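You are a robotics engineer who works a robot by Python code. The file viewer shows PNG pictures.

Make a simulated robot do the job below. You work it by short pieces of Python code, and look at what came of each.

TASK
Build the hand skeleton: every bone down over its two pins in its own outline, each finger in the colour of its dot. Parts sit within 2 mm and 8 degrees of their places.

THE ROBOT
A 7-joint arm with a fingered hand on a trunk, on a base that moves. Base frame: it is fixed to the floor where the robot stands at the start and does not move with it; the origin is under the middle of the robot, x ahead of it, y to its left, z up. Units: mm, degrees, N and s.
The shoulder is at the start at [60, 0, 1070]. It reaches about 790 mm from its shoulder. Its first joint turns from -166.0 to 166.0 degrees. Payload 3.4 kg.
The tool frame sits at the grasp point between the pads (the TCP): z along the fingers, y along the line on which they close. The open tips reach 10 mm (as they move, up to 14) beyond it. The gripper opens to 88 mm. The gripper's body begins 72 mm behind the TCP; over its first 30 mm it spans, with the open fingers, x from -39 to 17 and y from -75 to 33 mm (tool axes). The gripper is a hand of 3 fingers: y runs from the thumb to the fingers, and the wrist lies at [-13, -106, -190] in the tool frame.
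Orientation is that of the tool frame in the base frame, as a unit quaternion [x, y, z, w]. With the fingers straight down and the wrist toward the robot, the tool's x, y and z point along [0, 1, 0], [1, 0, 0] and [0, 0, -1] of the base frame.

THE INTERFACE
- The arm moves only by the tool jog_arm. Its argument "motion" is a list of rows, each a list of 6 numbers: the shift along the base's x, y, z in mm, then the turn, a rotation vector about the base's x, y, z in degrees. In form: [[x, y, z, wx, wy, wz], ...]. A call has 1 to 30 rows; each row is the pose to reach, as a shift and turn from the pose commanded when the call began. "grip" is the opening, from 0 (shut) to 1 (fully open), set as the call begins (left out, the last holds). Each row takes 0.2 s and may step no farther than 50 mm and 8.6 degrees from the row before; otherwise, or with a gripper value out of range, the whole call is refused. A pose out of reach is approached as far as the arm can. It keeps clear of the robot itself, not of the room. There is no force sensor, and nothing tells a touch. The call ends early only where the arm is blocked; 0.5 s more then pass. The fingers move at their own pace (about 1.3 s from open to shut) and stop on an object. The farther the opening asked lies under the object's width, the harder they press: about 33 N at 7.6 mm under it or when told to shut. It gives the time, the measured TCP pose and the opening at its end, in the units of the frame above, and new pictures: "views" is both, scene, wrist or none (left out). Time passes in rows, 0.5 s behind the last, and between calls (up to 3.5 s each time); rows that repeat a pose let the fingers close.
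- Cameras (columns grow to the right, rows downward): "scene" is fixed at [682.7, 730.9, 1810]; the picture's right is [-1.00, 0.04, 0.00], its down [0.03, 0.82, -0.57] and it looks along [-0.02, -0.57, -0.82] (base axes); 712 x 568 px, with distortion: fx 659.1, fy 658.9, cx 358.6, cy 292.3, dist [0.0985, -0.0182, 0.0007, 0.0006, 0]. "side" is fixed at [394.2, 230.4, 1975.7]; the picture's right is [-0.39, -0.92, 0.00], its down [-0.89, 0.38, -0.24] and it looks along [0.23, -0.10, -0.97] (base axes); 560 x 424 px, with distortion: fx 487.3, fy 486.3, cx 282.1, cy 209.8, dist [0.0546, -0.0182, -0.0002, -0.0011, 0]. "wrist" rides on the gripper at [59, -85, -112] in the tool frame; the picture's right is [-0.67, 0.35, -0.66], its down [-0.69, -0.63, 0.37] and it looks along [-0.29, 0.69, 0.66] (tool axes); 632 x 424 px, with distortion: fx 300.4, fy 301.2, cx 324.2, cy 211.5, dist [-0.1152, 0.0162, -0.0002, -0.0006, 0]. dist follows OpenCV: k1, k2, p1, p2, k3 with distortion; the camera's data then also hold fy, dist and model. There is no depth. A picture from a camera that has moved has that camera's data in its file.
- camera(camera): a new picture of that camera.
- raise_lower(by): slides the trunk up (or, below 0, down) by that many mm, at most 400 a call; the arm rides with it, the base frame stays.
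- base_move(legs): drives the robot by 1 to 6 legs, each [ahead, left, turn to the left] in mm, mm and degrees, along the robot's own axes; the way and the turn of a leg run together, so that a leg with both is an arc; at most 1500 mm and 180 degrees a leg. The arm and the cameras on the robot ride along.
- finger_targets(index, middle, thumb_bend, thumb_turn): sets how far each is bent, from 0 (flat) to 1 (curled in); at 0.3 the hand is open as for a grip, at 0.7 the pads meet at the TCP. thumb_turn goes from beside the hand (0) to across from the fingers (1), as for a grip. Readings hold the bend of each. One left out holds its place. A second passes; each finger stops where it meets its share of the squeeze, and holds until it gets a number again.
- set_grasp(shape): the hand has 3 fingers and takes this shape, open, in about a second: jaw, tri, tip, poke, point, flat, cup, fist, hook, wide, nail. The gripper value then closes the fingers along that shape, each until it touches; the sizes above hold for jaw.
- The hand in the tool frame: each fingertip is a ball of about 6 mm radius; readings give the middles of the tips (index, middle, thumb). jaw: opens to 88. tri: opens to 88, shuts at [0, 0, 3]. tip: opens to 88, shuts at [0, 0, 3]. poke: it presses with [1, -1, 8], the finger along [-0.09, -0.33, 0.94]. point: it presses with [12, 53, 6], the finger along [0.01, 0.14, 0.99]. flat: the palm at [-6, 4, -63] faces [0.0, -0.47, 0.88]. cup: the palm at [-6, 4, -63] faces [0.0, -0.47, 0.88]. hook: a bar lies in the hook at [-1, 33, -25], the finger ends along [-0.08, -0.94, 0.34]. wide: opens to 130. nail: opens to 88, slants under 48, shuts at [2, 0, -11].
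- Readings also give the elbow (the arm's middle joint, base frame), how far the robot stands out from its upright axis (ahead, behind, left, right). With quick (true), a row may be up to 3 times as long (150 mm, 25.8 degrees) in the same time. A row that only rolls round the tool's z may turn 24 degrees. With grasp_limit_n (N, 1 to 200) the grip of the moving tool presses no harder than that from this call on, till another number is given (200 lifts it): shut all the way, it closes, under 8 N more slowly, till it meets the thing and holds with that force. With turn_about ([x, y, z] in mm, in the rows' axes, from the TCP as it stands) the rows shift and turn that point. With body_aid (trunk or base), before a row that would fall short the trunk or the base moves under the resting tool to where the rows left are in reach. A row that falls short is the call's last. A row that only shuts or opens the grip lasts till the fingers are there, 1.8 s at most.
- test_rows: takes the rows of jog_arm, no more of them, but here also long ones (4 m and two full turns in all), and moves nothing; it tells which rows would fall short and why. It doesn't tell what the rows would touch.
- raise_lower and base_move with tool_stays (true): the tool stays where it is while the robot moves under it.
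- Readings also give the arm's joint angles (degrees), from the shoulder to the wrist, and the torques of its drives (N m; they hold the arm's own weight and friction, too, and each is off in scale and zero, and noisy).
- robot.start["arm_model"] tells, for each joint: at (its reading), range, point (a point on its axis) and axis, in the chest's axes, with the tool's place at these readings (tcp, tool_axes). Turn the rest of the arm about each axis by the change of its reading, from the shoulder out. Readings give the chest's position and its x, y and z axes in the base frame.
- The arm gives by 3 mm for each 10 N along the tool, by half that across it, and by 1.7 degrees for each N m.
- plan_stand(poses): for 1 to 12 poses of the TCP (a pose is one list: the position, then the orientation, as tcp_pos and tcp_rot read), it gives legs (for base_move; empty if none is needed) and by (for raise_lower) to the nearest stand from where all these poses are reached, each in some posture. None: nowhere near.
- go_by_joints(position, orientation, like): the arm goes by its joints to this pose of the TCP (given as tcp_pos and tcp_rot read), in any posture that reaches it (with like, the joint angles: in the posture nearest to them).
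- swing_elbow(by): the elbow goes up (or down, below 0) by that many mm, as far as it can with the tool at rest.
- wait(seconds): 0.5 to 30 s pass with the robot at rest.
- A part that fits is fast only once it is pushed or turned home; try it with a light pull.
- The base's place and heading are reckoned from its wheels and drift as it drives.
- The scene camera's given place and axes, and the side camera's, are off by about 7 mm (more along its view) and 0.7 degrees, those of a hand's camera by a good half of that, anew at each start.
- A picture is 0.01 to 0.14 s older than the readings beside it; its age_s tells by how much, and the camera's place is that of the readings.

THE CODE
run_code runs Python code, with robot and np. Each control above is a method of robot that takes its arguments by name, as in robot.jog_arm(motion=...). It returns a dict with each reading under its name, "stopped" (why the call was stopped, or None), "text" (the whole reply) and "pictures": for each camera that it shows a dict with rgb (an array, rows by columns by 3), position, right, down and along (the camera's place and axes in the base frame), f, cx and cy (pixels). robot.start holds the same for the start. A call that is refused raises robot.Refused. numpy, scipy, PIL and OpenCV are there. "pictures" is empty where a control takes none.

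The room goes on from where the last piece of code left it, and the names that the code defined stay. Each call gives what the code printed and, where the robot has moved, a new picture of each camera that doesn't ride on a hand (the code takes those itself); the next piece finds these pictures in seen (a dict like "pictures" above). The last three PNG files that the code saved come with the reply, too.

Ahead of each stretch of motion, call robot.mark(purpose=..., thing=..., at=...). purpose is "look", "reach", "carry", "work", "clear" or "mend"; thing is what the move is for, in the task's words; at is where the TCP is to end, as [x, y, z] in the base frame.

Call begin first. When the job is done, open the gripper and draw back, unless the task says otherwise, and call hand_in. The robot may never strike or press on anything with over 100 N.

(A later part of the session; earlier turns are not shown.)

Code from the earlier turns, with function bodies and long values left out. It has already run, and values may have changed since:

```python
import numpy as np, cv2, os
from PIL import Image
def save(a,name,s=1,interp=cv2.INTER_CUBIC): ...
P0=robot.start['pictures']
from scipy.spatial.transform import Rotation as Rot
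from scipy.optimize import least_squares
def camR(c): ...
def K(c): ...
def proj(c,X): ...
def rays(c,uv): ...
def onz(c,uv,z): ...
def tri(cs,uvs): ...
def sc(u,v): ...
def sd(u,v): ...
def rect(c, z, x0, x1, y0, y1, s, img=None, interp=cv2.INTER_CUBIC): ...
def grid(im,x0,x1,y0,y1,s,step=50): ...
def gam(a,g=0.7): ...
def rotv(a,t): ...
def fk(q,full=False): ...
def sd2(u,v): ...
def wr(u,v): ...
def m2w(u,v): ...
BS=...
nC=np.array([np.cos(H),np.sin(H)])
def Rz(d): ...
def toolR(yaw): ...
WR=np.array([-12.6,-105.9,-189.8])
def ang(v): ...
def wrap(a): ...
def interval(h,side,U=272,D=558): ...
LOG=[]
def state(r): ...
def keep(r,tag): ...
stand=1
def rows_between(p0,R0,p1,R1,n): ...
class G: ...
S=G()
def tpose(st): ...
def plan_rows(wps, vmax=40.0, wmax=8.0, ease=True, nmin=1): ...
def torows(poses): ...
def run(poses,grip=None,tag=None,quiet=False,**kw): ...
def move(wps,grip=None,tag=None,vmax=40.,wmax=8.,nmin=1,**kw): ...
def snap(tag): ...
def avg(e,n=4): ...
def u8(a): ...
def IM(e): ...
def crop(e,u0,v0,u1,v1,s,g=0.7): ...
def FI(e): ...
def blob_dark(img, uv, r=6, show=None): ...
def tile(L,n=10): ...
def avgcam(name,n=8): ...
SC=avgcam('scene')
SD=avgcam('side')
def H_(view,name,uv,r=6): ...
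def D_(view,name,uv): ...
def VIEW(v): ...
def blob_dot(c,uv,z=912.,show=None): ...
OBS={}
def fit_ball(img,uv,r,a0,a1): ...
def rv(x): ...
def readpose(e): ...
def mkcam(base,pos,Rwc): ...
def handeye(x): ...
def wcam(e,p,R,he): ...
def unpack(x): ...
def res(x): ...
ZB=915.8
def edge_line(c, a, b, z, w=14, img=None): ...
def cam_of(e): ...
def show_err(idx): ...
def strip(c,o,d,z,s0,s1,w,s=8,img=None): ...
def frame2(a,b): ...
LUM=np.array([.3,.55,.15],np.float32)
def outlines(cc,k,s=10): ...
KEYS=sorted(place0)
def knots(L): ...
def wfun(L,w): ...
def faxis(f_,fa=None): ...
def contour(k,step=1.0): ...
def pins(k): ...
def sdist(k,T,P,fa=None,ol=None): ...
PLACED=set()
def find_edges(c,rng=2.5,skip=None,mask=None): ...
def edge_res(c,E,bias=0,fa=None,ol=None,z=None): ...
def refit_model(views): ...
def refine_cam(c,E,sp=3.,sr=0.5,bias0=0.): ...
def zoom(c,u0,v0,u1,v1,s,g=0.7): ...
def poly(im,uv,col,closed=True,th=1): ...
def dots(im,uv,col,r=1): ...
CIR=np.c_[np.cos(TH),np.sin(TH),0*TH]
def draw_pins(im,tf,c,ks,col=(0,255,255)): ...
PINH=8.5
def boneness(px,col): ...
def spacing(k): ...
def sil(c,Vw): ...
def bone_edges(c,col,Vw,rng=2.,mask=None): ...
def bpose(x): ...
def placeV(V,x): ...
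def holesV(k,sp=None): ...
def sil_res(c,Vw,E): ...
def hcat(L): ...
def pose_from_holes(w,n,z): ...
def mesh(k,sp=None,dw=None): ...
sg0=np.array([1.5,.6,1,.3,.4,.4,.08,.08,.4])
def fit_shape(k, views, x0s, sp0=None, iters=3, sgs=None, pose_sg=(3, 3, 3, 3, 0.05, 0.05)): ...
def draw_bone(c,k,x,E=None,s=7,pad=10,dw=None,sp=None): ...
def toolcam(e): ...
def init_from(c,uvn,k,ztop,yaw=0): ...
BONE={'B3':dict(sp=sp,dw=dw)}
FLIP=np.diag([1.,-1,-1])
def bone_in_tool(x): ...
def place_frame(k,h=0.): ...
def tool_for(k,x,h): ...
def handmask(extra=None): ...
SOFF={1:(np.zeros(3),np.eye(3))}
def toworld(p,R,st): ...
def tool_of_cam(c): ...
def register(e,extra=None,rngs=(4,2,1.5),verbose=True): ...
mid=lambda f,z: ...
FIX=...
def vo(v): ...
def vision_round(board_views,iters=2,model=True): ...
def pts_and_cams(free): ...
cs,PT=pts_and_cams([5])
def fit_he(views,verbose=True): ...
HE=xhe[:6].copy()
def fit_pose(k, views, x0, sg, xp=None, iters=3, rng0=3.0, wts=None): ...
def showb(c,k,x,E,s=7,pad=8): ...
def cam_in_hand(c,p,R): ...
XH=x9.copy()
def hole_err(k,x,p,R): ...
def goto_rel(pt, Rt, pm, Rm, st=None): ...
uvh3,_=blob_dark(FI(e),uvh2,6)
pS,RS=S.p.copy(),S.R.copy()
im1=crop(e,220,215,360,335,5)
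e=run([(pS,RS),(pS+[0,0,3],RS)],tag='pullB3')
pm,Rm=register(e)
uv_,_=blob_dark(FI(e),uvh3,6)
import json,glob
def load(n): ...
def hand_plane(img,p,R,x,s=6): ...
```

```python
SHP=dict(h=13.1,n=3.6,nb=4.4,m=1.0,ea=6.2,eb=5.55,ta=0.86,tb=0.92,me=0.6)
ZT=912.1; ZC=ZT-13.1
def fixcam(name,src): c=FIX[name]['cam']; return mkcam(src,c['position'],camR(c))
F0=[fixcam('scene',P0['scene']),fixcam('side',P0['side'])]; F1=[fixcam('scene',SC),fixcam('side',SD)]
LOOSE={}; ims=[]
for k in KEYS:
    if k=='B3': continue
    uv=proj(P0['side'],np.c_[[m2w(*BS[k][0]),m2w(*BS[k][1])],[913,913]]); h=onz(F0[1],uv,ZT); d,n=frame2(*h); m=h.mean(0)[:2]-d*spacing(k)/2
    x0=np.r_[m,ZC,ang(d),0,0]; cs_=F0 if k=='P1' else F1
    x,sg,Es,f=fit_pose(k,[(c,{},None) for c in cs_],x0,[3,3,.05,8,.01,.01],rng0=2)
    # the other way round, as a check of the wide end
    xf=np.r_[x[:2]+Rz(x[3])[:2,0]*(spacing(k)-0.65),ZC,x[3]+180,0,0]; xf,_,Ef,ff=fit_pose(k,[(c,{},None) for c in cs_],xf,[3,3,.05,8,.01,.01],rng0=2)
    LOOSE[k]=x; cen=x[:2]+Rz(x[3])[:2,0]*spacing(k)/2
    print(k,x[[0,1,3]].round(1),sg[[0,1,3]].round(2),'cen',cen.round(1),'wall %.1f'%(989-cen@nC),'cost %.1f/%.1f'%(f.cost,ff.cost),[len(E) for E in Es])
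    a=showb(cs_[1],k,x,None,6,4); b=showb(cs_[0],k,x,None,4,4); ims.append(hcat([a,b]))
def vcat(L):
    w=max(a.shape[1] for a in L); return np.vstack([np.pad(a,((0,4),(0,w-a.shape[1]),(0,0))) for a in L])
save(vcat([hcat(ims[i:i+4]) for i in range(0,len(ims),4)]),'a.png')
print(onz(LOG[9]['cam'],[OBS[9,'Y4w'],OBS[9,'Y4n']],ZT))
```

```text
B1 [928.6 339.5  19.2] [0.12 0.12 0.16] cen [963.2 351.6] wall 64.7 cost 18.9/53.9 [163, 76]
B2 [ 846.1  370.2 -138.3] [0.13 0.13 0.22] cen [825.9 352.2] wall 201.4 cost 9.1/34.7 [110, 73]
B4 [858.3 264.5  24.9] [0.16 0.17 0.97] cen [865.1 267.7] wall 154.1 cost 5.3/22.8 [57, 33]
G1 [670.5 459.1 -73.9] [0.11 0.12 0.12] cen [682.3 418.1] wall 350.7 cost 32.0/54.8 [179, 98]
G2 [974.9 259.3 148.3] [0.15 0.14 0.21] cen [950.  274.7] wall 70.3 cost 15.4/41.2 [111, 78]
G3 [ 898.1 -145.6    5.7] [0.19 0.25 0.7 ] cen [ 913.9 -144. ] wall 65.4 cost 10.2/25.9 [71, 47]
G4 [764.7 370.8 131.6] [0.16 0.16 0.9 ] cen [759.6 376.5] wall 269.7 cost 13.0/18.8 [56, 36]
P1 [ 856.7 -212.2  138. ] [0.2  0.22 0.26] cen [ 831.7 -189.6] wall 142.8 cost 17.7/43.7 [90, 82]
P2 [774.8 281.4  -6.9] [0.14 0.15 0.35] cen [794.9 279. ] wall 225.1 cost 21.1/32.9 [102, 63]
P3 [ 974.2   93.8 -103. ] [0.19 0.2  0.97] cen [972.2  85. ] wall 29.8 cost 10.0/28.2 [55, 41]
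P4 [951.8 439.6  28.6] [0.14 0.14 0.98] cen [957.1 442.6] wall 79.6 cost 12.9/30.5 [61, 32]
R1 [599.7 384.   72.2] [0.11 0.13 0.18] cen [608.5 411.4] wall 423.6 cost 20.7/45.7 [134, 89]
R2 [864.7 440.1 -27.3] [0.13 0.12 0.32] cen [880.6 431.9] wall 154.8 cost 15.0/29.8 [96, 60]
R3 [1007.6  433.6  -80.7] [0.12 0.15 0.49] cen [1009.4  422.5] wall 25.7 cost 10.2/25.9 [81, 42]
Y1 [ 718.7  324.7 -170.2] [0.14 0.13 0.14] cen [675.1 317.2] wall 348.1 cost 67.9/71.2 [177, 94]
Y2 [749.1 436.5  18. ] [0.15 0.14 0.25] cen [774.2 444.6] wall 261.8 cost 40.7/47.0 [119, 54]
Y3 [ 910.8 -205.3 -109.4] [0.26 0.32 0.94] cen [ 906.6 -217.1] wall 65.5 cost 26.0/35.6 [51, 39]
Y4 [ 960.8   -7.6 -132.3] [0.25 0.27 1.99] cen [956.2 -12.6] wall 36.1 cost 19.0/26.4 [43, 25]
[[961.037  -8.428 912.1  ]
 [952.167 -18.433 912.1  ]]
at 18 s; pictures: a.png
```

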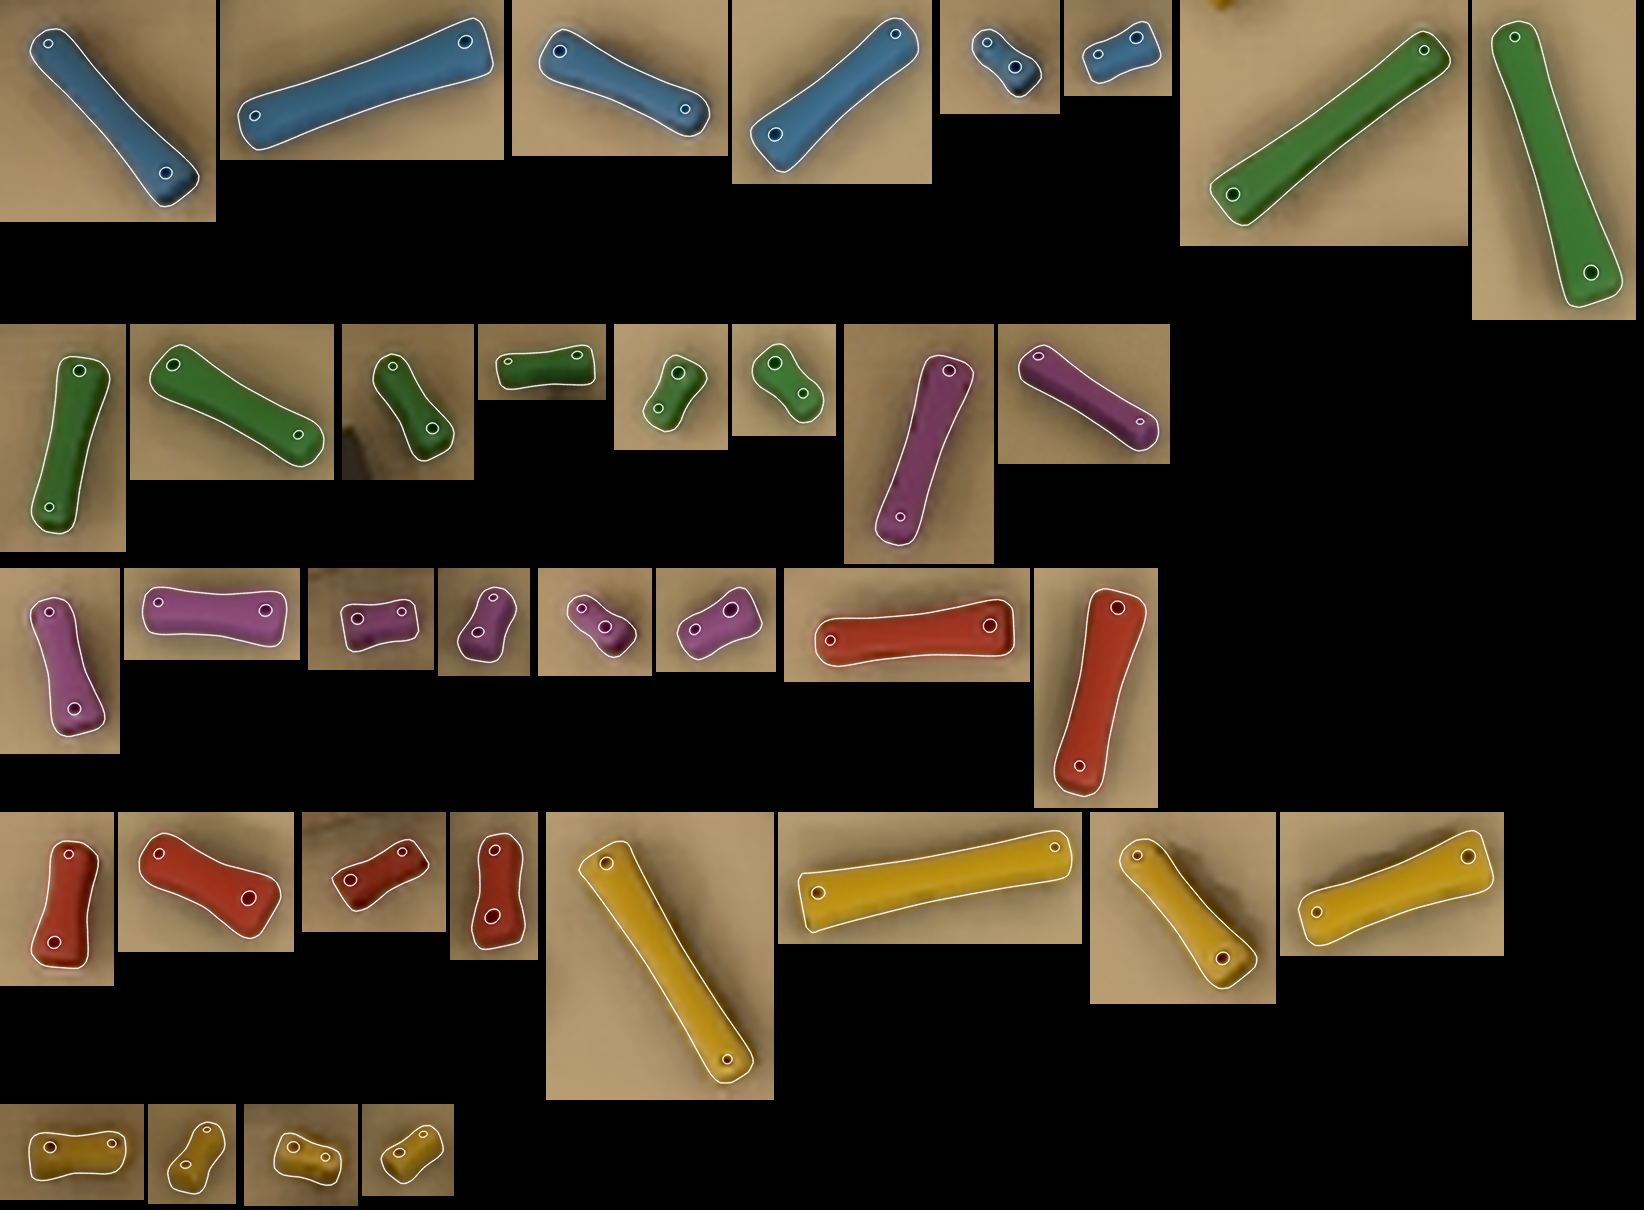

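```python
def xof(p,R):
    yaw,pitch,roll=Rot.from_matrix(R).as_euler('ZYX',degrees=True); return np.r_[p,yaw,roll,pitch]
def to_hand(xw,p,R): pb,Rb=bpose(xw); Rh=R@FLIP; return xof(Rh.T@(pb-p),Rh.T@Rb)
def to_wld(xh,p,R): pb,Rb=bpose(xh); Rh=R@FLIP; return xof(Rh@pb+p,Rh@Rb)
GT=np.array([-1.5,-2.5,3.])
def grasp(xw,side,sg,lean=0.,leanx=0.,zc=8.6):
    pb,Rb=bpose(xw); Rh=Rb@rv([0,-lean,0])@(np.eye(3) if side=='A' else Rz(180))@rv([-leanx,0,0]); R=Rh@FLIP
    return pb+Rb@[sg,0,zc]-R@GT,R
def toread(p,R,st=None): t,Q=SOFF[st or stand]; return Q.T@(p-t),Q.T@R
def shoulder():
    r=S.r; return np.array(r['chest position'])+np.array(r['chest axes']).T@[60.8,-.4,.3]
def reach(p,R): p,R=toread(p,R); return float(np.linalg.norm(p+R@WR-shoulder()))
def yaw_of(R): return ang(R[:2,1])
def slerp(Ra,Rb,f,via=None):
    # turn about z the way that passes the front (yaw 0), tilt blended
    ya,yb=yaw_of(Ra),yaw_of(Rb); Ta=Rz(-ya)@Ra; Tb=Rz(-yb)@Rb
    return Rz(ya+f*(yb-ya))@Rot.from_rotvec(f*Rot.from_matrix(Tb@Ta.T).as_rotvec()).as_matrix()@Ta
def arc(p1,R1,zs,up=14.,down=14.,pull=0.):
    # lift, sweep over at height zs, come straight down (reading frame)
    p0,R0=S.p,S.R; W=[]
    if up>0: W.append((p0+[0,0,up],R0))
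    z0=p0[2]+up; z1=p1[2]+down
    for f in np.linspace(0,1,17)[1:]:
        b=min(1,np.sin(np.pi*f)*2.2)**0.8 if f<1 else 0; zl=z0+(z1-z0)*f
        xy=(p0+(p1-p0)*f)[:2]-nC*pull*np.sin(np.pi*f)
        W.append((np.r_[xy,zl+max(zs-zl,0)*b],slerp(R0,R1,f)))
    if down>0: W.append((p1,R1))
    return W
def test(poses):
    t=robot.test_rows(motion=torows(poses[:30]))['text']; ok=t.startswith('every row')
    if not ok: print(t)
    return ok
def run_long(poses,grip=None,tag=None,**kw):
    while len(poses)>30:
        run(poses[:30],grip,quiet=True,**kw); poses=poses[30:]; grip=None
        if S.r['stopped']: raise RuntimeError('stopped')
    e=run(poses,grip,tag,**kw)
    if S.r['stopped']: raise RuntimeError('stopped')
    return e
def find_hole(c,k,j,x,search=9):
    img=FI(c); b=BONE.get(k,{}); hv=holesV(k,b.get('sp'))[j]; r0=(2.4,1.7)[j]
    uv0=proj(c,placeV(hv,x))[0]; ring=proj(c,placeV(hv+(r0+0.9)*CIR,x))-uv0; disk=np.vstack([proj(c,placeV(hv+r0*f*CIR[::2],x)) for f in(.3,.6)])-uv0
    du,dv=np.meshgrid(np.arange(-search,search+.1,.5),np.arange(-search,search+.1,.5)); C=uv0+np.c_[du.ravel(),dv.ravel()]
    def smp(o): P=(C[:,None]+o).astype(np.float32); return cv2.remap(img,P[...,0],P[...,1],cv2.INTER_LINEAR)
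    Rg,Dk=smp(ring),smp(disk); fr=(boneness(Rg,k[0])>-0.05).mean(1); con=1-(Dk@LUM).mean(1)/(np.percentile(Rg@LUM,20,axis=1)+1)
    sc_=np.where(fr>0.85,con,-1); i=sc_.argmax()
    if sc_[i]<0.22: return None
    rp=np.abs(ring).max(); uv,a=blob_dark(img,C[i],rp+1); ea=cv2.contourArea(proj(c,placeV(hv+r0*CIR,x)).astype(np.float32))
    if np.linalg.norm(uv-C[i])>1.3 or not 0.6<a/ea<1.45: return None
    return uv
def locate(c,k,x0,sg,xp=None,search=9,extra=[],mask=None):
    x0=np.array(x0,float); xp=x0.copy() if xp is None else xp
    hs={j:uv for j in(0,1) for uv in[find_hole(c,k,j,x0,search)] if uv is not None}
    if hs:
        sp=BONE.get(k,{}).get('sp'); HV=holesV(k,sp)
        x0=least_squares(lambda x:np.concatenate([(x-xp)/np.array(sg)]+[(proj(c,placeV(HV[j],x))[0]-uv)/0.15 for j,uv in hs.items()]),x0).x
    x,s_,Es,f=fit_pose(k,[(c,hs,mask)]+extra,x0,sg,xp,iters=4,rng0=3.5)
    return x,s_,Es,hs,f
def est_tool(e):
    return e['tool'] if 'tool' in e else toworld(*readpose(e),e['stand'])
def depart_to(p1,R1,opening,zs,tag,up=14.,down=10.,pull=0.,vmax=38):
    pr,Rr=toread(p1,R1); poses=plan_rows(arc(pr,Rr,zs,up,down,pull),vmax=vmax)
    assert test(poses)
    return run_long([(S.p,S.R)]+poses,grip=opening/88,tag=tag)
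# next bone
LOOSE['G3']=pose_from_holes(PT['G3w'],PT['G3n'],ZC)
pg,Rg=grasp(LOOSE['G3'],'A',17.5,lean=10); xh=to_hand(LOOSE['G3'],pg,Rg); print(xh,reach(pg,Rg),reach(*tool_for('G3',xh,0)),reach(pg+[0,0,30],Rg))
robot.mark(purpose='carry',thing='blue middle bone',at=[float(v) for v in pS])
run([(pS+[0,0,1],RS),(pS-[0,0,0.5],RS)])
S.p=S.p+np.array([1.0,0.5,0.5])*0   # commanded pose is kept as tracked
robot.mark(purpose='clear',thing='blue middle bone',at=[float(v) for v in pS+[0,0,20]])
e=run([(S.p,S.R)],grip=26/88,tag='relB3'); avg(e,2); register(e); PLACED.add('B3')
save(crop(e,220,215,360,335,7),'a.png')
```

```text
[-20.228   2.5    -8.431  -0.     -0.     10.   ] 535.6221995302514 501.17026353733365 537.9610115598557
t 19.1 tcp [818.3  -6.2 928.1] err [2.384 0.376 1.431] rot [-0.11  0.11 -0.04] open 7.3 q [5.4, 50.8, 30.4, 67.9, -52.0, 90.1, 131.6] trunk [-543.0, 47.0]
t 20.7 tcp [820.1  -5.6 926.9] err [4.184 0.976 0.231] rot [-0.24  0.02  0.07] open 26.3 q [5.5, 50.9, 30.4, 68.0, -52.1, 90.2, 131.6] trunk [-543.0, 47.0]
reg 15 relB3 n 908 rms 0.22 tool [819.24  -7.9  926.16] -read [-1.08  0.24 -0.29] [0.19 0.01 0.02] sg [0.04 0.07 0.06 0.02 0.02 0.01]
at 21 s; pictures: scene, side, a.png
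```

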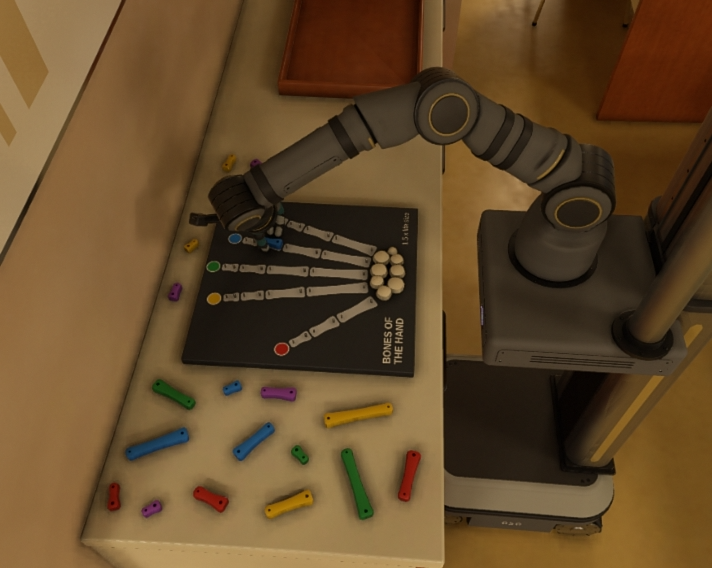

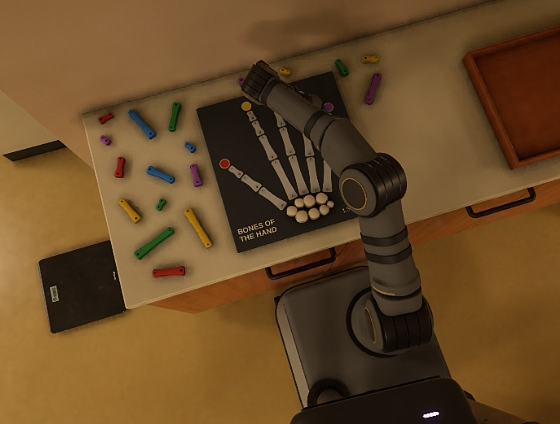

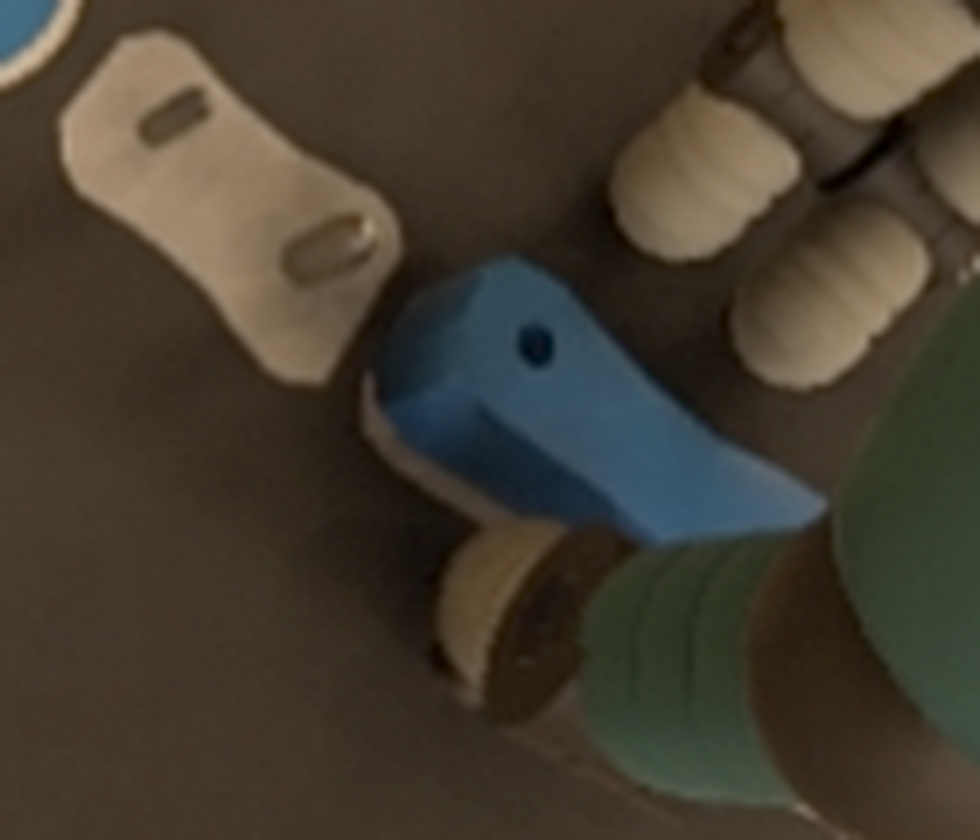

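```python
def seat_x(k): return xof(*place_frame(k,0))
def seat_err(k,x):
    B=placeV(np.array([[0,0,0],[spacing(k),0,0]]),x); P=pins(k); d,n=frame2(*P); D=B[:,:2]-P
    return np.c_[D@d,D@n,B[:,2]-ZB].round(2).tolist()
for sg in ([1,1,.02,2,.05,.05],[1,1,3,2,2,2]):
    x,s_,Es,hs,f=locate(e['cam'],'B3',seat_x('B3'),sg); print(seat_err('B3',x),x[4:],s_,round(f.cost,1),hs.keys())
show_err(range(6,len(LOG)))
for i in range(9,len(LOG)):
    o=LOG[i]; pf,Rf=fk(o['st']['joint angles']); pw,Rw=toworld(np.array([269.8,34.0,1069.7])+Rz(-5.35)@pf,Rz(-5.35)@Rf,1); print(i,o['tool'][0]-pw,Rot.from_matrix(o['tool'][1]@Rw.T).as_rotvec(degrees=True))
```

```text
[[0.35, 0.12, -0.0], [0.35, 0.14, -0.0]] [-0.002  0.001] [0.065 0.072 0.02  0.186 0.05  0.05 ] 4.4 dict_keys([1])
[[0.25, -0.1, -0.28], [0.25, -0.07, -0.27]] [-0.265 -0.006] [0.299 0.359 0.701 0.474 0.772 0.788] 4.5 dict_keys([1])
6 hovB3c [-1.549 -2.238 -0.348] [ 0.338 -0.298  0.224] fk [-1.411 -2.813  0.851] [ 0.314 -0.266  0.164]
7 downB3 [ 0.307 -0.038 -1.28 ] [-0.003  0.094  0.114] fk [ 1.564  0.313 -1.511] [0.034 0.078 0.118]
8 gripB3 [ 0.474  0.281 -1.07 ] [ 0.025 -0.04   0.189] fk [ 1.7    0.104 -0.755] [-0.056  0.069  0.198]
9 hovPlaceB3 [ 2.224  1.244 -0.804] [-0.16   0.255  0.097] fk [ 2.704  0.358 -1.641] [-0.075  0.196  0.093]
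10 alignB3 [ 3.064  1.134 -0.014] [-0.057  0.121 -0.026] fk [ 3.385  1.007 -0.652] [ 0.008  0.116 -0.041]
11 insB3 [1.153 1.832 0.079] [-0.034  0.268 -0.113] fk [2.27  0.89  0.119] [ 0.057  0.205 -0.206]
12 seatB3 [2.364 1.292 0.909] [ 0.166  0.301 -0.268] fk [2.424 0.919 0.792] [ 0.235  0.234 -0.287]
13 pressB3 [1.746 1.418 2.881] [ 0.136  0.121 -0.324] fk [2.409 0.46  2.088] [ 0.156  0.144 -0.279]
14 pullB3 [ 2.171  1.622 -1.596] [-0.271  0.053  0.162] fk [ 2.406  1.222 -1.241] [-0.152  0.123  0.128]
15 relB3 [3.104 0.822 0.083] [-0.224  0.059  0.01 ] fk [ 1.696 -0.172 -0.988] [-0.159  0.27  -0.051]
9 [0.021 1.084 0.048] [-0.065  0.086  0.382]
10 [-0.612  0.329 -1.051] [0.021 0.005 0.016]
11 [-0.486  1.048 -1.244] [ 0.072 -0.028  0.059]
12 [-0.649  0.887 -0.946] [ 0.017 -0.036  0.047]
13 [-0.675  1.253 -0.114] [ 0.1   -0.081  0.011]
14 [-0.367  0.649 -1.075] [-0.024 -0.077  0.044]
15 [0.045 1.163 0.242] [ 0.084 -0.2    0.081]
at 21 s; pictures: none, as the robot has not moved
```

```python
J=G()
def resync(w=0.6):
    p,R=tpose(S.r); S.p=S.p+w*(p-S.p); S.R=Rot.from_rotvec(w*Rot.from_matrix(R@S.R.T).as_rotvec()).as_matrix()@S.R
NAME={'R':'red','Y':'yellow','G':'green','B':'blue','P':'purple'}
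def nm(k): return NAME[k[0]]+' '+({'1':'metacarpal','2':'proximal','3':'middle','4':'distal'} if k[0]!='R' else {'1':'metacarpal','2':'proximal','3':'distal'})[k[1]]+' bone'
def fl(p): return [round(float(v),1) for v in p]
def measure_loose(e,k,zc=None,sgz=0.8,search=12):
    p,R=est_tool(e); x0=to_hand(LOOSE[k],p,R); t=toolcam(e)
    x,s_,Es,hs,f=locate(t,k,x0,[3,3,sgz,3,.2,.2],search=search)
    print(' loose',k,'in hand',x.round(2),'d',(x-x0).round(2),'holes',list(hs),'n',len(Es[0]),'cost %.1f'%f.cost)
    return x,Es[0],hs,t
def go_hover(k,side,sg,lean=0.,leanx=0.,opening=26,zs=958,hov=26,up=18,pull=0.,zc=8.6):
    J.k,J.side,J.sg,J.lean,J.leanx,J.zc=k,side,sg,lean,leanx,zc
    pg,Rg=grasp(LOOSE[k],side,sg,lean,leanx,zc); J.xh0=to_hand(LOOSE[k],pg,Rg)
    print(k,'yaw %.0f reach %.0f'%(yaw_of(Rg),reach(pg,Rg)))
    robot.mark(purpose='reach',thing=nm(k),at=fl(pg)); resync()
    pr,Rr=toread(pg+[0,0,hov],Rg); poses=plan_rows(arc(pr,Rr,zs,up,8,pull),vmax=38); assert test(poses)
    e=run_long(poses,grip=opening/88 if abs(opening-S.r['opening'])>3.2 else None,tag='hov'+k); avg(e,3); J.eh=e
    J.xhov,E,J.hs_h,t=measure_loose(e,k); return showb(t,k,J.xhov,E,5,30)
save(go_hover('G3','A',17.5,lean=10),'a.png'); save(gam(IM(J.eh)),'b.png',1.5)
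```

```text
G3 yaw -84 reach 536
t 22.6 tcp [ 918.3 -142.5  935.8] err [ 1.227  1.03  -1.314] rot [ 0.26  0.02 -0.07] open 25.7 q [14.8, 56.8, 25.6, 55.2, -62.6, 65.2, 104.1] trunk [-543.0, 47.0]
 loose G3 in hand [-25.21   0.44 -32.14   0.34  -0.23   9.92] d [ 0.1  -0.55 -0.27  0.28 -0.02 -0.06] holes [1] n 86 cost 5.3
at 23 s; pictures: scene, side, a.png, b.png
```

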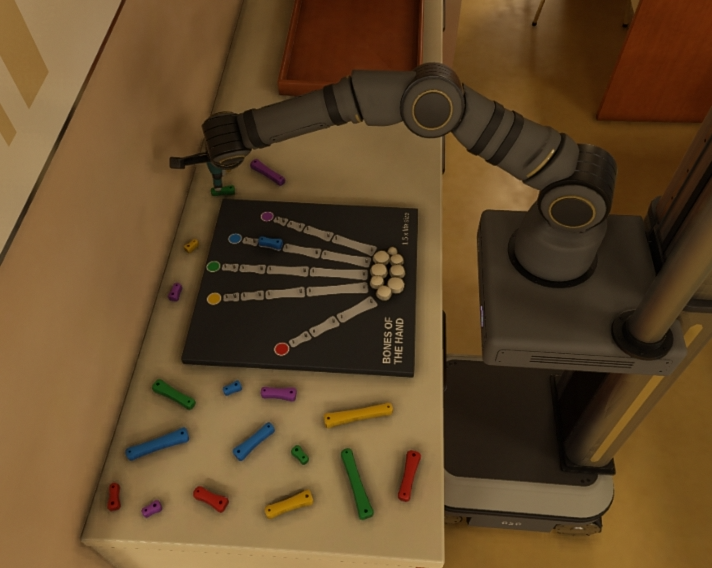

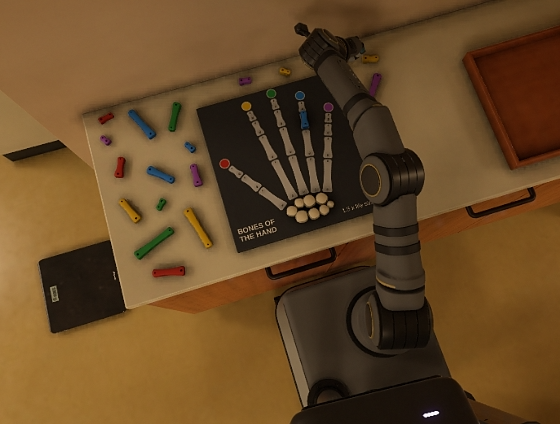

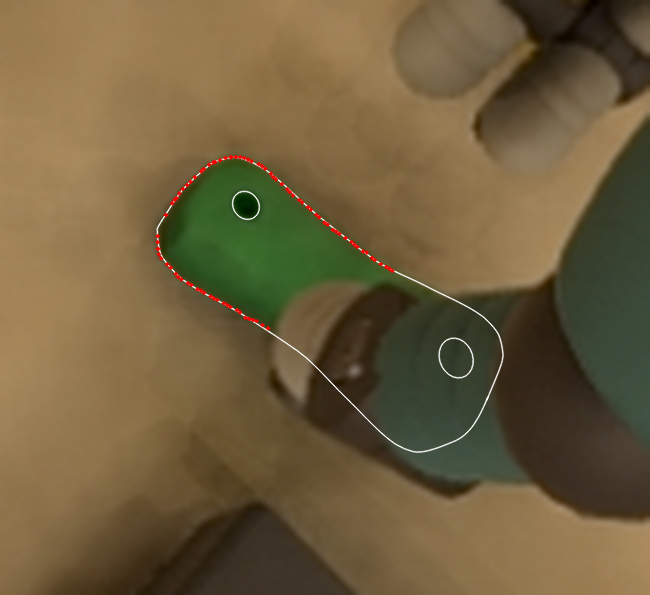

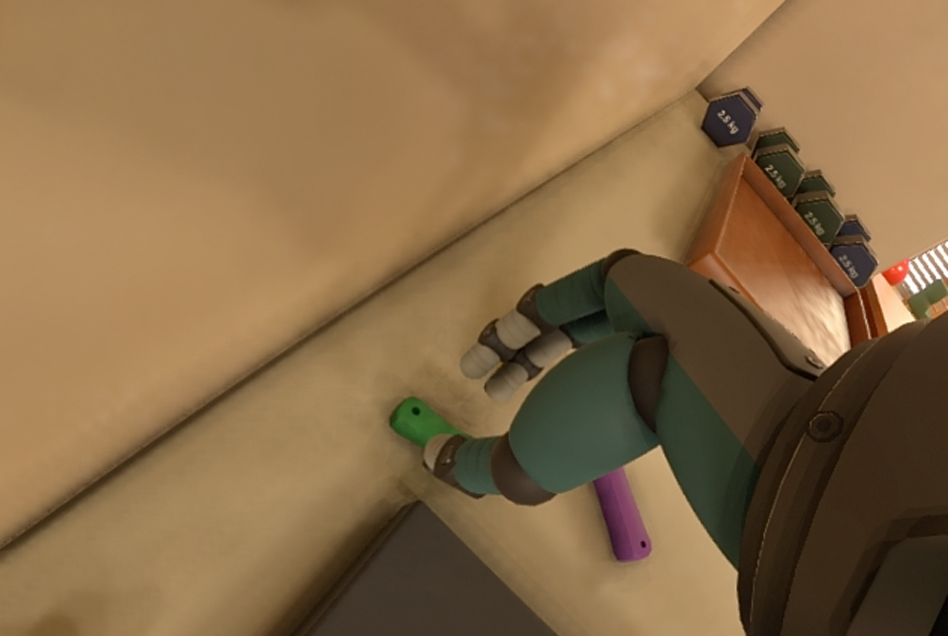

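```python
def descend(dy=0.):
    k=J.k; p,R=est_tool(J.eh); xw=to_wld(J.xhov,p,R); xw[4:]=0; xw[2]=(xw[2]+LOOSE[k][2])/2
    pg,Rg=grasp(xw,J.side,J.sg,J.lean,J.leanx,J.zc); pg=pg+Rg[:,1]*dy
    pc,Rc=goto_rel(pg,Rg,p,R); e=run([(pc+[0,0,h],Rc) for h in(17,8,2.5,0)],tag='down'+k); avg(e,3); J.ed=e
    assert not S.r['stopped']
    J.xdown,E,J.hs_d,t=measure_loose(e,k); return showb(t,k,J.xdown,E,5,22)
def refine_shape(k,views,x0s):
    sp,dw,xs,Es,f=fit_shape(k,views,x0s,sgs=sg0*np.array([.1,.5,.5,.6,.6,.6,.6,.6,.6]),iters=2,pose_sg=(1,1,.5,1,.15,.15)); BONE[k]=dict(sp=sp,dw=dw); return xs
def close(force=15):
    k=J.k
    xs=refine_shape(k,[(toolcam(J.eh),0,J.hs_h),(toolcam(J.ed),1,J.hs_d)],[J.xhov,J.xdown]); J.xdown=xs[1]
    run([(S.p,S.R)],grip=0,grasp_limit_n=force,quiet=True); e=snap('grip'+k); avg(e,3); J.eg=e; t=toolcam(e)
    x,s_,Es,hs,f=locate(t,k,J.xdown,[2.5,2.5,.3,4,1,1],search=10); J.xh=x; J.hs=hs
    print(' grip',S.r['opening'],S.r['bend'],S.r['fingertips'],'\n  x',x.round(2),'d',(x-J.xdown).round(2),list(hs),len(Es[0]),'cost %.1f'%f.cost)
    return showb(t,k,x,Es[0],5,22)
a=descend(1.0); b=close(); save(hcat([a,b]),'a.png'); print({a:round(float(b),2) for a,b in BONE['G3']['sp'].items()})
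```

```text
t 24.1 tcp [ 915.8 -146.5  911.8] err [-0.801 -0.091 -1.239] rot [-0.02  0.15 -0.1 ] open 25.7 q [16.1, 58.6, 26.9, 57.2, -66.1, 63.3, 106.8] trunk [-543.0, 47.0]
 loose G3 in hand [-19.56   3.67  -9.33   0.05   0.2    9.91] d [-0.77 -1.44 -0.04  0.32  0.   -0.02] holes [1] n 108 cost 10.1
 grip 7.2 [0.68, 0.68, 0.65, 1.0] [[6.3, 7.0, 4.6], [-9.3, 8.8, 3.1], [0.2, -11.4, 2.6]] 
  x [-19.32   2.27  -9.41   2.14   0.28   9.81] d [ 0.32 -1.34 -0.04  2.05  0.08 -0.12] [1] 75 cost 4.9
{'h': 13.14, 'n': 3.66, 'nb': 4.49, 'm': 1.03, 'ea': 6.2, 'eb': 5.56, 'ta': 0.86, 'tb': 0.95, 'me': 0.59}
at 26 s; pictures: scene, side, a.png
```

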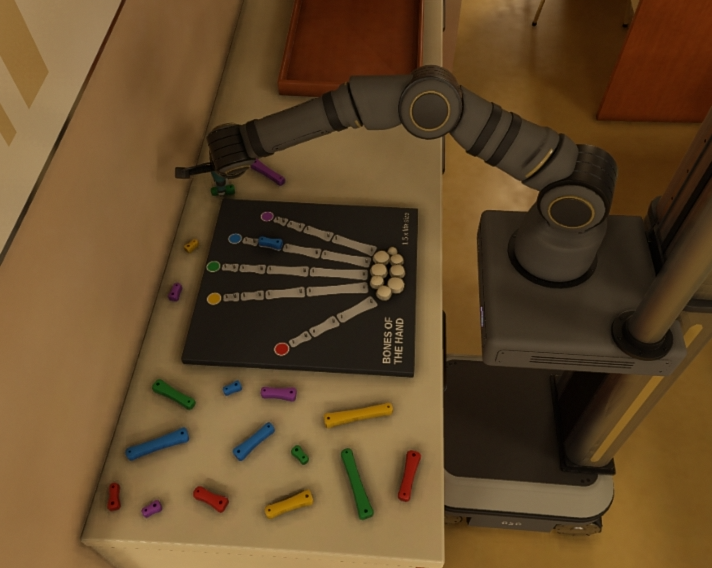

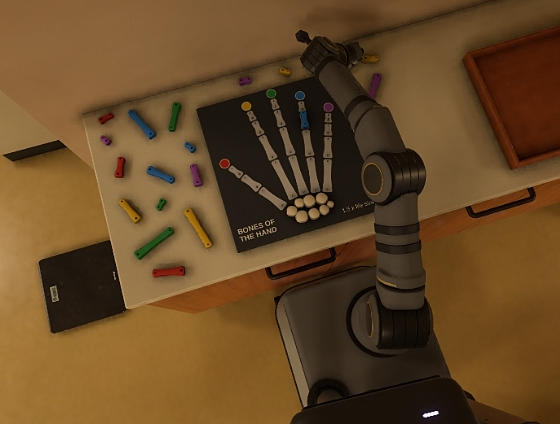

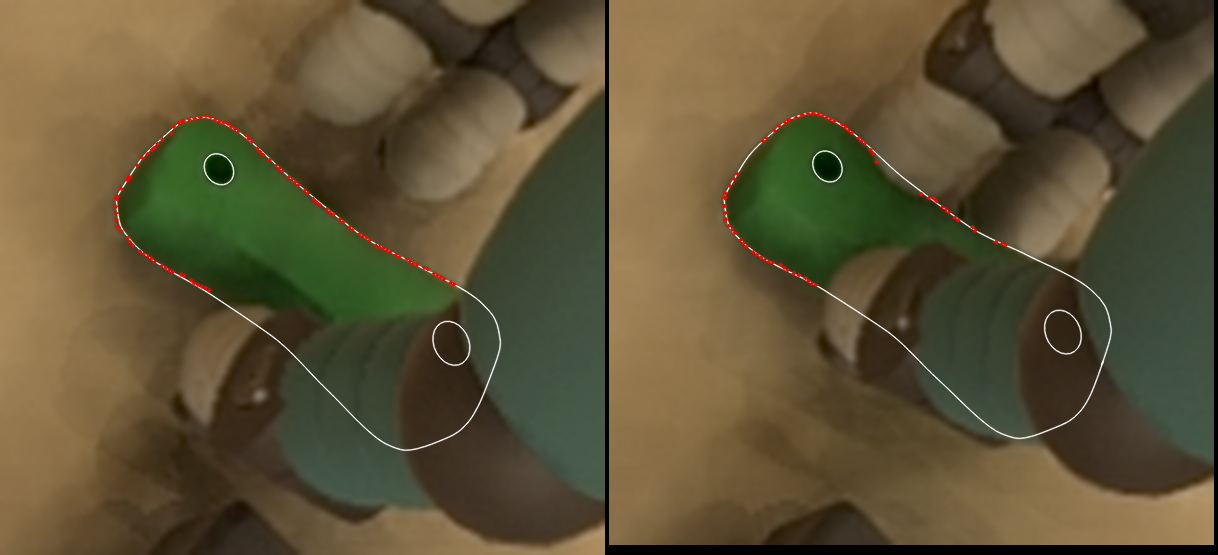

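```python
PX={'B3':x.copy()*0+locate(LOG[15]['cam'],'B3',seat_x('B3'),[1,1,.02,2,.05,.05])[0]}
def silmask(c,k,x,m=None):
    m=np.zeros(FI(c).shape[:2],np.uint8) if m is None else m
    V=placeV(mesh(k)[::6,::4],x); Y=(V.reshape(-1,3)-c['position'])@camR(c).T
    if not((Y[:,2]>20)&(np.hypot(Y[:,0],Y[:,1])<1.7*Y[:,2])).all(): return m
    V=np.concatenate([V,placeV(mesh(k)[-1:,::4],x)]); uv=proj(c,V.reshape(-1,3)).reshape(len(V),-1,2)
    for i in range(len(V)-1): cv2.fillConvexPoly(m,np.round(cv2.convexHull(uv[i:i+2].reshape(-1,2).astype(np.float32))*16).astype(np.int32),1,8,4)
    return m
def occl(c,held=None,hand=True):
    m=np.zeros(FI(c).shape[:2],np.uint8)
    for k,x in PX.items(): silmask(c,k,x,m)
    m=cv2.dilate(m,cv2.getStructuringElement(2,(5,5)))
    if held is not None: m|=cv2.dilate(silmask(toolcam(c),*held),np.ones((9,9),np.uint8))
    return (m>0)|handmask() if hand else m>0
def register(e,held=None,rngs=(5,2,1.5),verbose=True):
    c0=wcam(e,*toworld(*readpose(e),e['stand']),HE); c=c0
    for rg in rngs:
        E=find_edges(c,rg,skip=set(),mask=occl(c,held)); c1=mkcam(c0,c['position'],camR(c)); c,x,s_,n_,sg=refine_cam(c1,E,1.5,0.15)
    e['cam']=c; e['E']=E; e['bias']=x[6]; p,R=tool_of_cam(c); p0,R0=tool_of_cam(c0); e['tool']=(p,R)
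    if verbose: print(' reg',e['i'],e['tag'],'n',n_,'rms %.2f'%s_,'tool',p.round(2),'-read',(p-p0).round(2),Rot.from_matrix(R@R0.T).as_rotvec(degrees=True).round(2),'sg',sg[:3].round(2))
    assert n_>120 and s_<0.5 and np.linalg.norm(p-p0)<6
    return p,R
def inhand(e,use_scene=True,sg=(2,2,.45,3,1.0,1.2)):
    k=J.k; t=toolcam(e); extra=[]
    x,s_,Es,hs,f=locate(t,k,J.xh,sg,xp=J.xp,search=7); ims=[showb(t,k,x,Es[0],5,16)]
    if use_scene:
        ch=cam_in_hand(fixcam('scene',avgcam('scene',4)),*e['tool'])
        x2,s2,Es2,f2=fit_pose(k,[(t,hs,None),(ch,{},None)],x,sg,xp=J.xp,rng0=1.5,iters=2); ims.append(showb(ch,k,x2,Es2[1],9,6))
        print('  wrist only',x.round(2),s_.round(2)); x,s_=x2,s2; Es=Es2
    print('  held',x.round(2),s_.round(2),list(hs),[len(E) for E in Es],'cost %.1f'%f.cost,S.r['opening']); J.xh=x; J.hs=hs
    print('  err',hole_err(k,x,*e['tool']).round(2).tolist()); return hcat(ims)
def carry(zs=962,h=PINH+5.5,pull=0.,up=14):
    k=J.k; J.xp=J.xh.copy(); pt,Rt=tool_for(k,J.xh,h); print(k,'place yaw %.0f reach %.0f'%(yaw_of(Rt),reach(pt,Rt)))
    robot.mark(purpose='carry',thing=nm(k),at=fl(tool_for(k,J.xh,0)[0])); resync()
    poses=plan_rows(arc(*toread(pt,Rt),zs,up,10,pull),vmax=36); assert test(poses)
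    e=run_long(poses,tag='over'+k); avg(e,4); register(e,(k,J.xh)); J.e=e; return inhand(e)
save(carry(),'a.png'); save(gam(IM(J.e)),'b.png',1.5)
```

```text
G3 place yaw -98 reach 506
t 27.8 tcp [846.   44.9 941.8] err [-0.292 -2.957 -0.866] rot [-0.14 -0.17 -0.04] open 6.1 q [-2.5, 48.1, 29.1, 70.7, -58.5, 84.2, 137.1] trunk [-543.0, 47.0]
 reg 19 overG3 n 842 rms 0.23 tool [848.45  44.33 941.15] -read [ 0.95  0.61 -0.54] [-0.06  0.11  0.03] sg [0.06 0.09 0.09]
  wrist only [-19.7    1.47  -9.34   5.38   0.7   13.1 ] [0.15 0.29 0.39 0.39 0.63 0.43]
  held [-19.69   1.47  -9.34   5.39   0.64  13.07] [0.13 0.28 0.35 0.39 0.62 0.42] [1] [81, 17] cost 13.2 6.1
  err [[0.16, -1.73, 12.77], [0.06, 0.03, 10.99]]
at 28 s; pictures: scene, side, a.png, b.png
```

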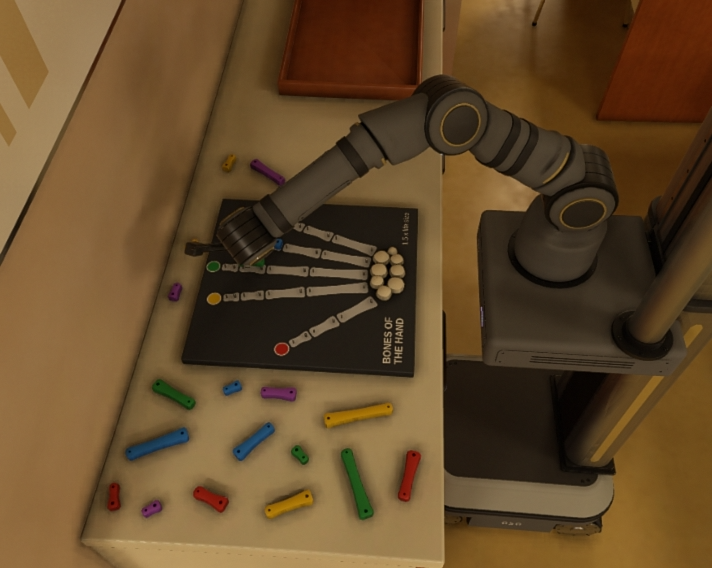

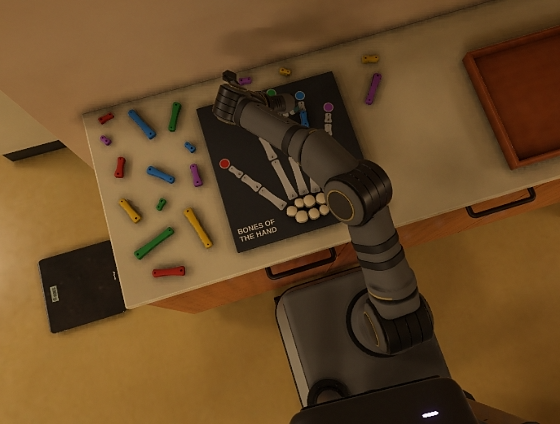

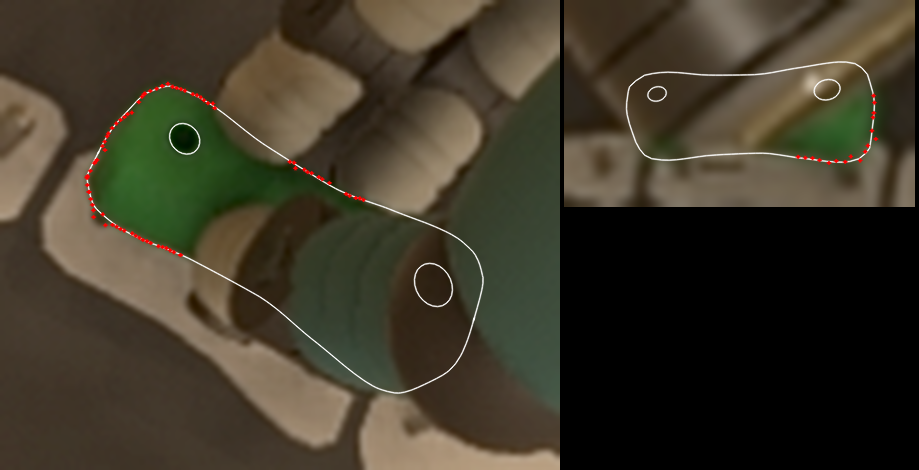

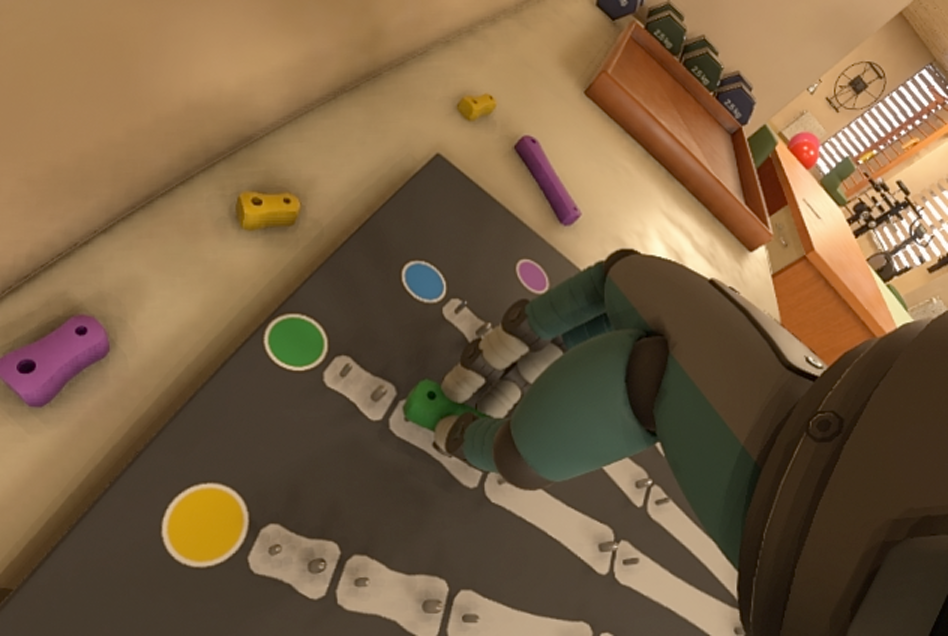

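```python
e=J.e; t=toolcam(e); print(e['st']['fingertips'],e['st']['bend'])
for sg in [(2,2,.45,3,1,1.2),(2,2,.6,8,3,4),(2,2,1.5,8,6,8),(2,2,.6,8,3,.01)]:
    x,s_,Es,hs,f=locate(t,'G3',J.xh,sg,xp=J.xp,search=4); print(x.round(2),s_.round(2),round(f.cost,1),hole_err('G3',x,*e['tool']).round(2).tolist())
save(hcat([crop(J.eg,255,235,345,315,9),crop(e,255,235,345,315,9)]),'a.png')
```

```text
[[6.8, 4.4, 3.6], [-9.3, 8.8, 3.1], [0.2, -11.4, 2.6]] [0.7, 0.68, 0.65, 1.0]
[-19.69   1.47  -9.36   5.38   0.67  13.04] [0.15 0.3  0.39 0.42 0.63 0.42] 12.5 [[0.16, -1.72, 12.75], [0.06, 0.03, 10.98]]
[-19.78   1.52  -9.24   5.15   0.9   13.6 ] [0.18 0.34 0.5  0.43 0.8  0.47] 10.5 [[0.04, -1.67, 12.86], [-0.07, -0.05, 10.77]]
[-19.65   1.74  -8.82   5.09   0.65  13.71] [0.25 0.49 0.79 0.46 0.92 0.52] 7.8 [[0.11, -1.45, 13.29], [0.0, 0.13, 11.16]]
[-18.72   1.41  -9.95   7.14   0.74   9.81] [0.2  0.34 0.47 0.35 0.8  0.01] 10.6 [[1.21, -1.82, 12.34], [1.09, 0.91, 12.33]]
at 28 s; pictures: a.png
```

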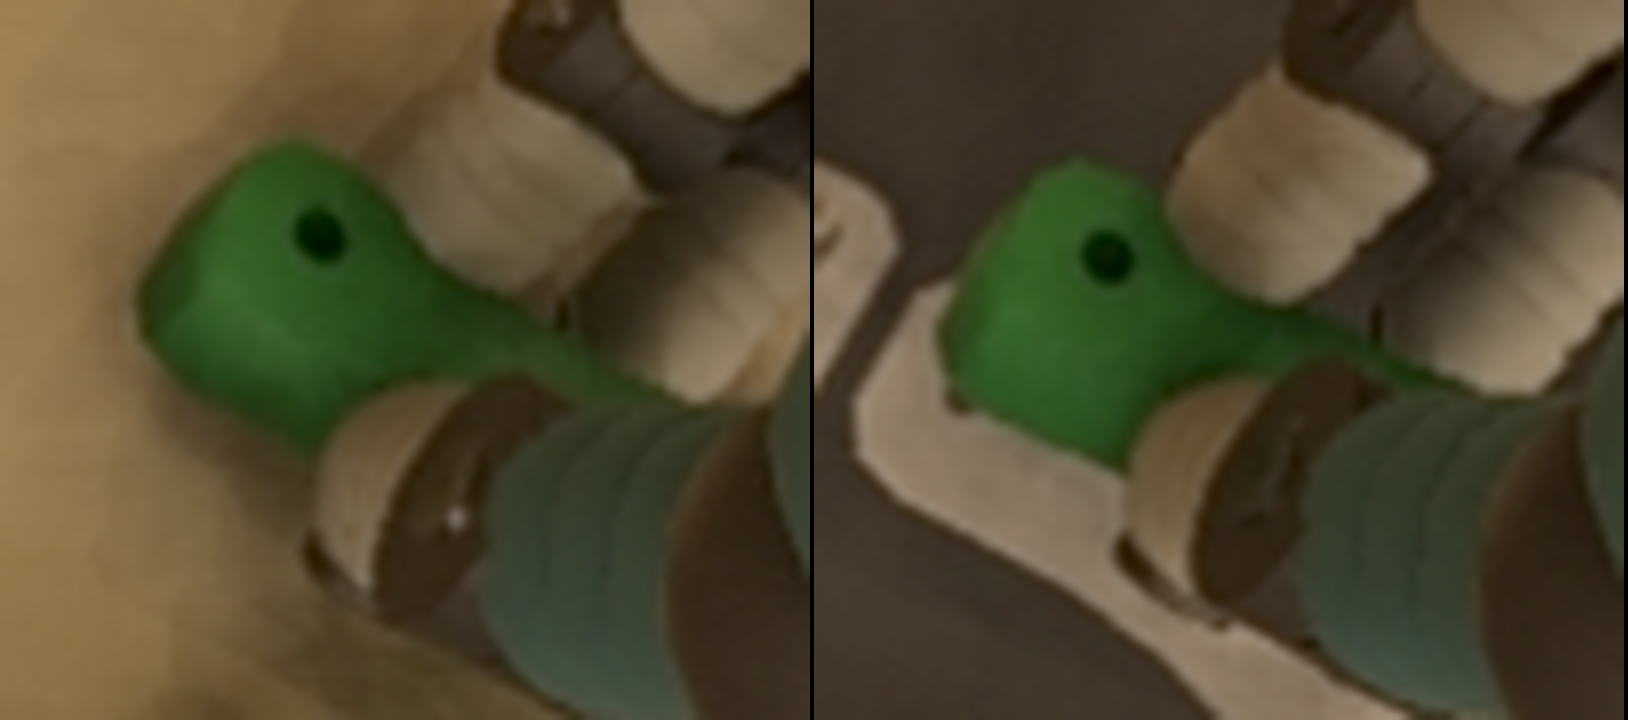

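```python
SGH=(2,2,.6,8,2,4)
def inhand(e,use_scene=False,sg=SGH):
    k=J.k; t=toolcam(e)
    x,s_,Es,hs,f=locate(t,k,J.xh,sg,xp=J.xp,search=7); ims=[showb(t,k,x,Es[0],5,16)]
    if use_scene:
        ch=cam_in_hand(fixcam('scene',avgcam('scene',4)),*e['tool'])
        x2,s2,Es2,f2=fit_pose(k,[(t,hs,None),(ch,{},None)],x,sg,xp=J.xp,rng0=1.5,iters=2); ims.append(showb(ch,k,x2,Es2[1],7,6))
        print('  wrist only',x.round(2),s_.round(2)); x,s_=x2,s2; Es=Es2
    dh={j:(hs[j]-J.hs[j]).round(2).tolist() for j in hs if j in J.hs}
    print('  held',x.round(2),s_.round(2),[len(E) for E in Es],'cost %.1f'%f.cost,'open',S.r['opening'],'hole moved',dh); J.xh=x; J.hs=hs; J.dh=dh
    J.err=hole_err(k,x,*e['tool']); print('  err',J.err.round(2).tolist()); return hcat(ims)
def align(h=PINH+1.8,use_scene=False):
    k=J.k; pm,Rm=J.e['tool']; pc,Rc=goto_rel(*tool_for(k,J.xh,h),pm,Rm); dz=S.p[2]-pc[2]
    W=[(pc+[0,0,max(dz,0)*0.55],Rc),(pc,Rc)]
    if np.degrees(Rot.from_matrix(Rc@S.R.T).magnitude())>8: W=[((S.p+W[0][0])/2,slerp(S.R,Rc,.5))]+W
    e=run(W,tag='align'+k,quiet=True); avg(e,4); register(e,(k,J.xh)); J.e=e; return inhand(e,use_scene)
a=inhand(J.e); b=align(); save(hcat([a,b]),'a.png')
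```

```text
held [-19.75   1.52  -9.17   5.21   0.84  13.56] [0.17 0.34 0.5  0.4  0.76 0.46] [81] cost 8.2 open 6.1 hole moved {1: [0.0, 0.01]}
  err [[0.07, -1.66, 12.93], [-0.04, -0.01, 10.87]]
 reg 20 alignG3 n 760 rms 0.25 tool [847.05  45.67 939.06] -read [-0.07  0.08 -1.04] [-0.01  0.25 -0.09] sg [0.07 0.09 0.09]
  held [-19.44   1.63  -9.2    5.13   0.39  13.54] [0.18 0.35 0.51 0.47 0.77 0.49] [69] cost 7.6 open 6.0 hole moved {1: [-0.53, -0.11]}
  err [[-0.23, 0.7, 9.86], [-0.23, 0.54, 9.71]]
at 29 s; pictures: scene, side, a.png
```

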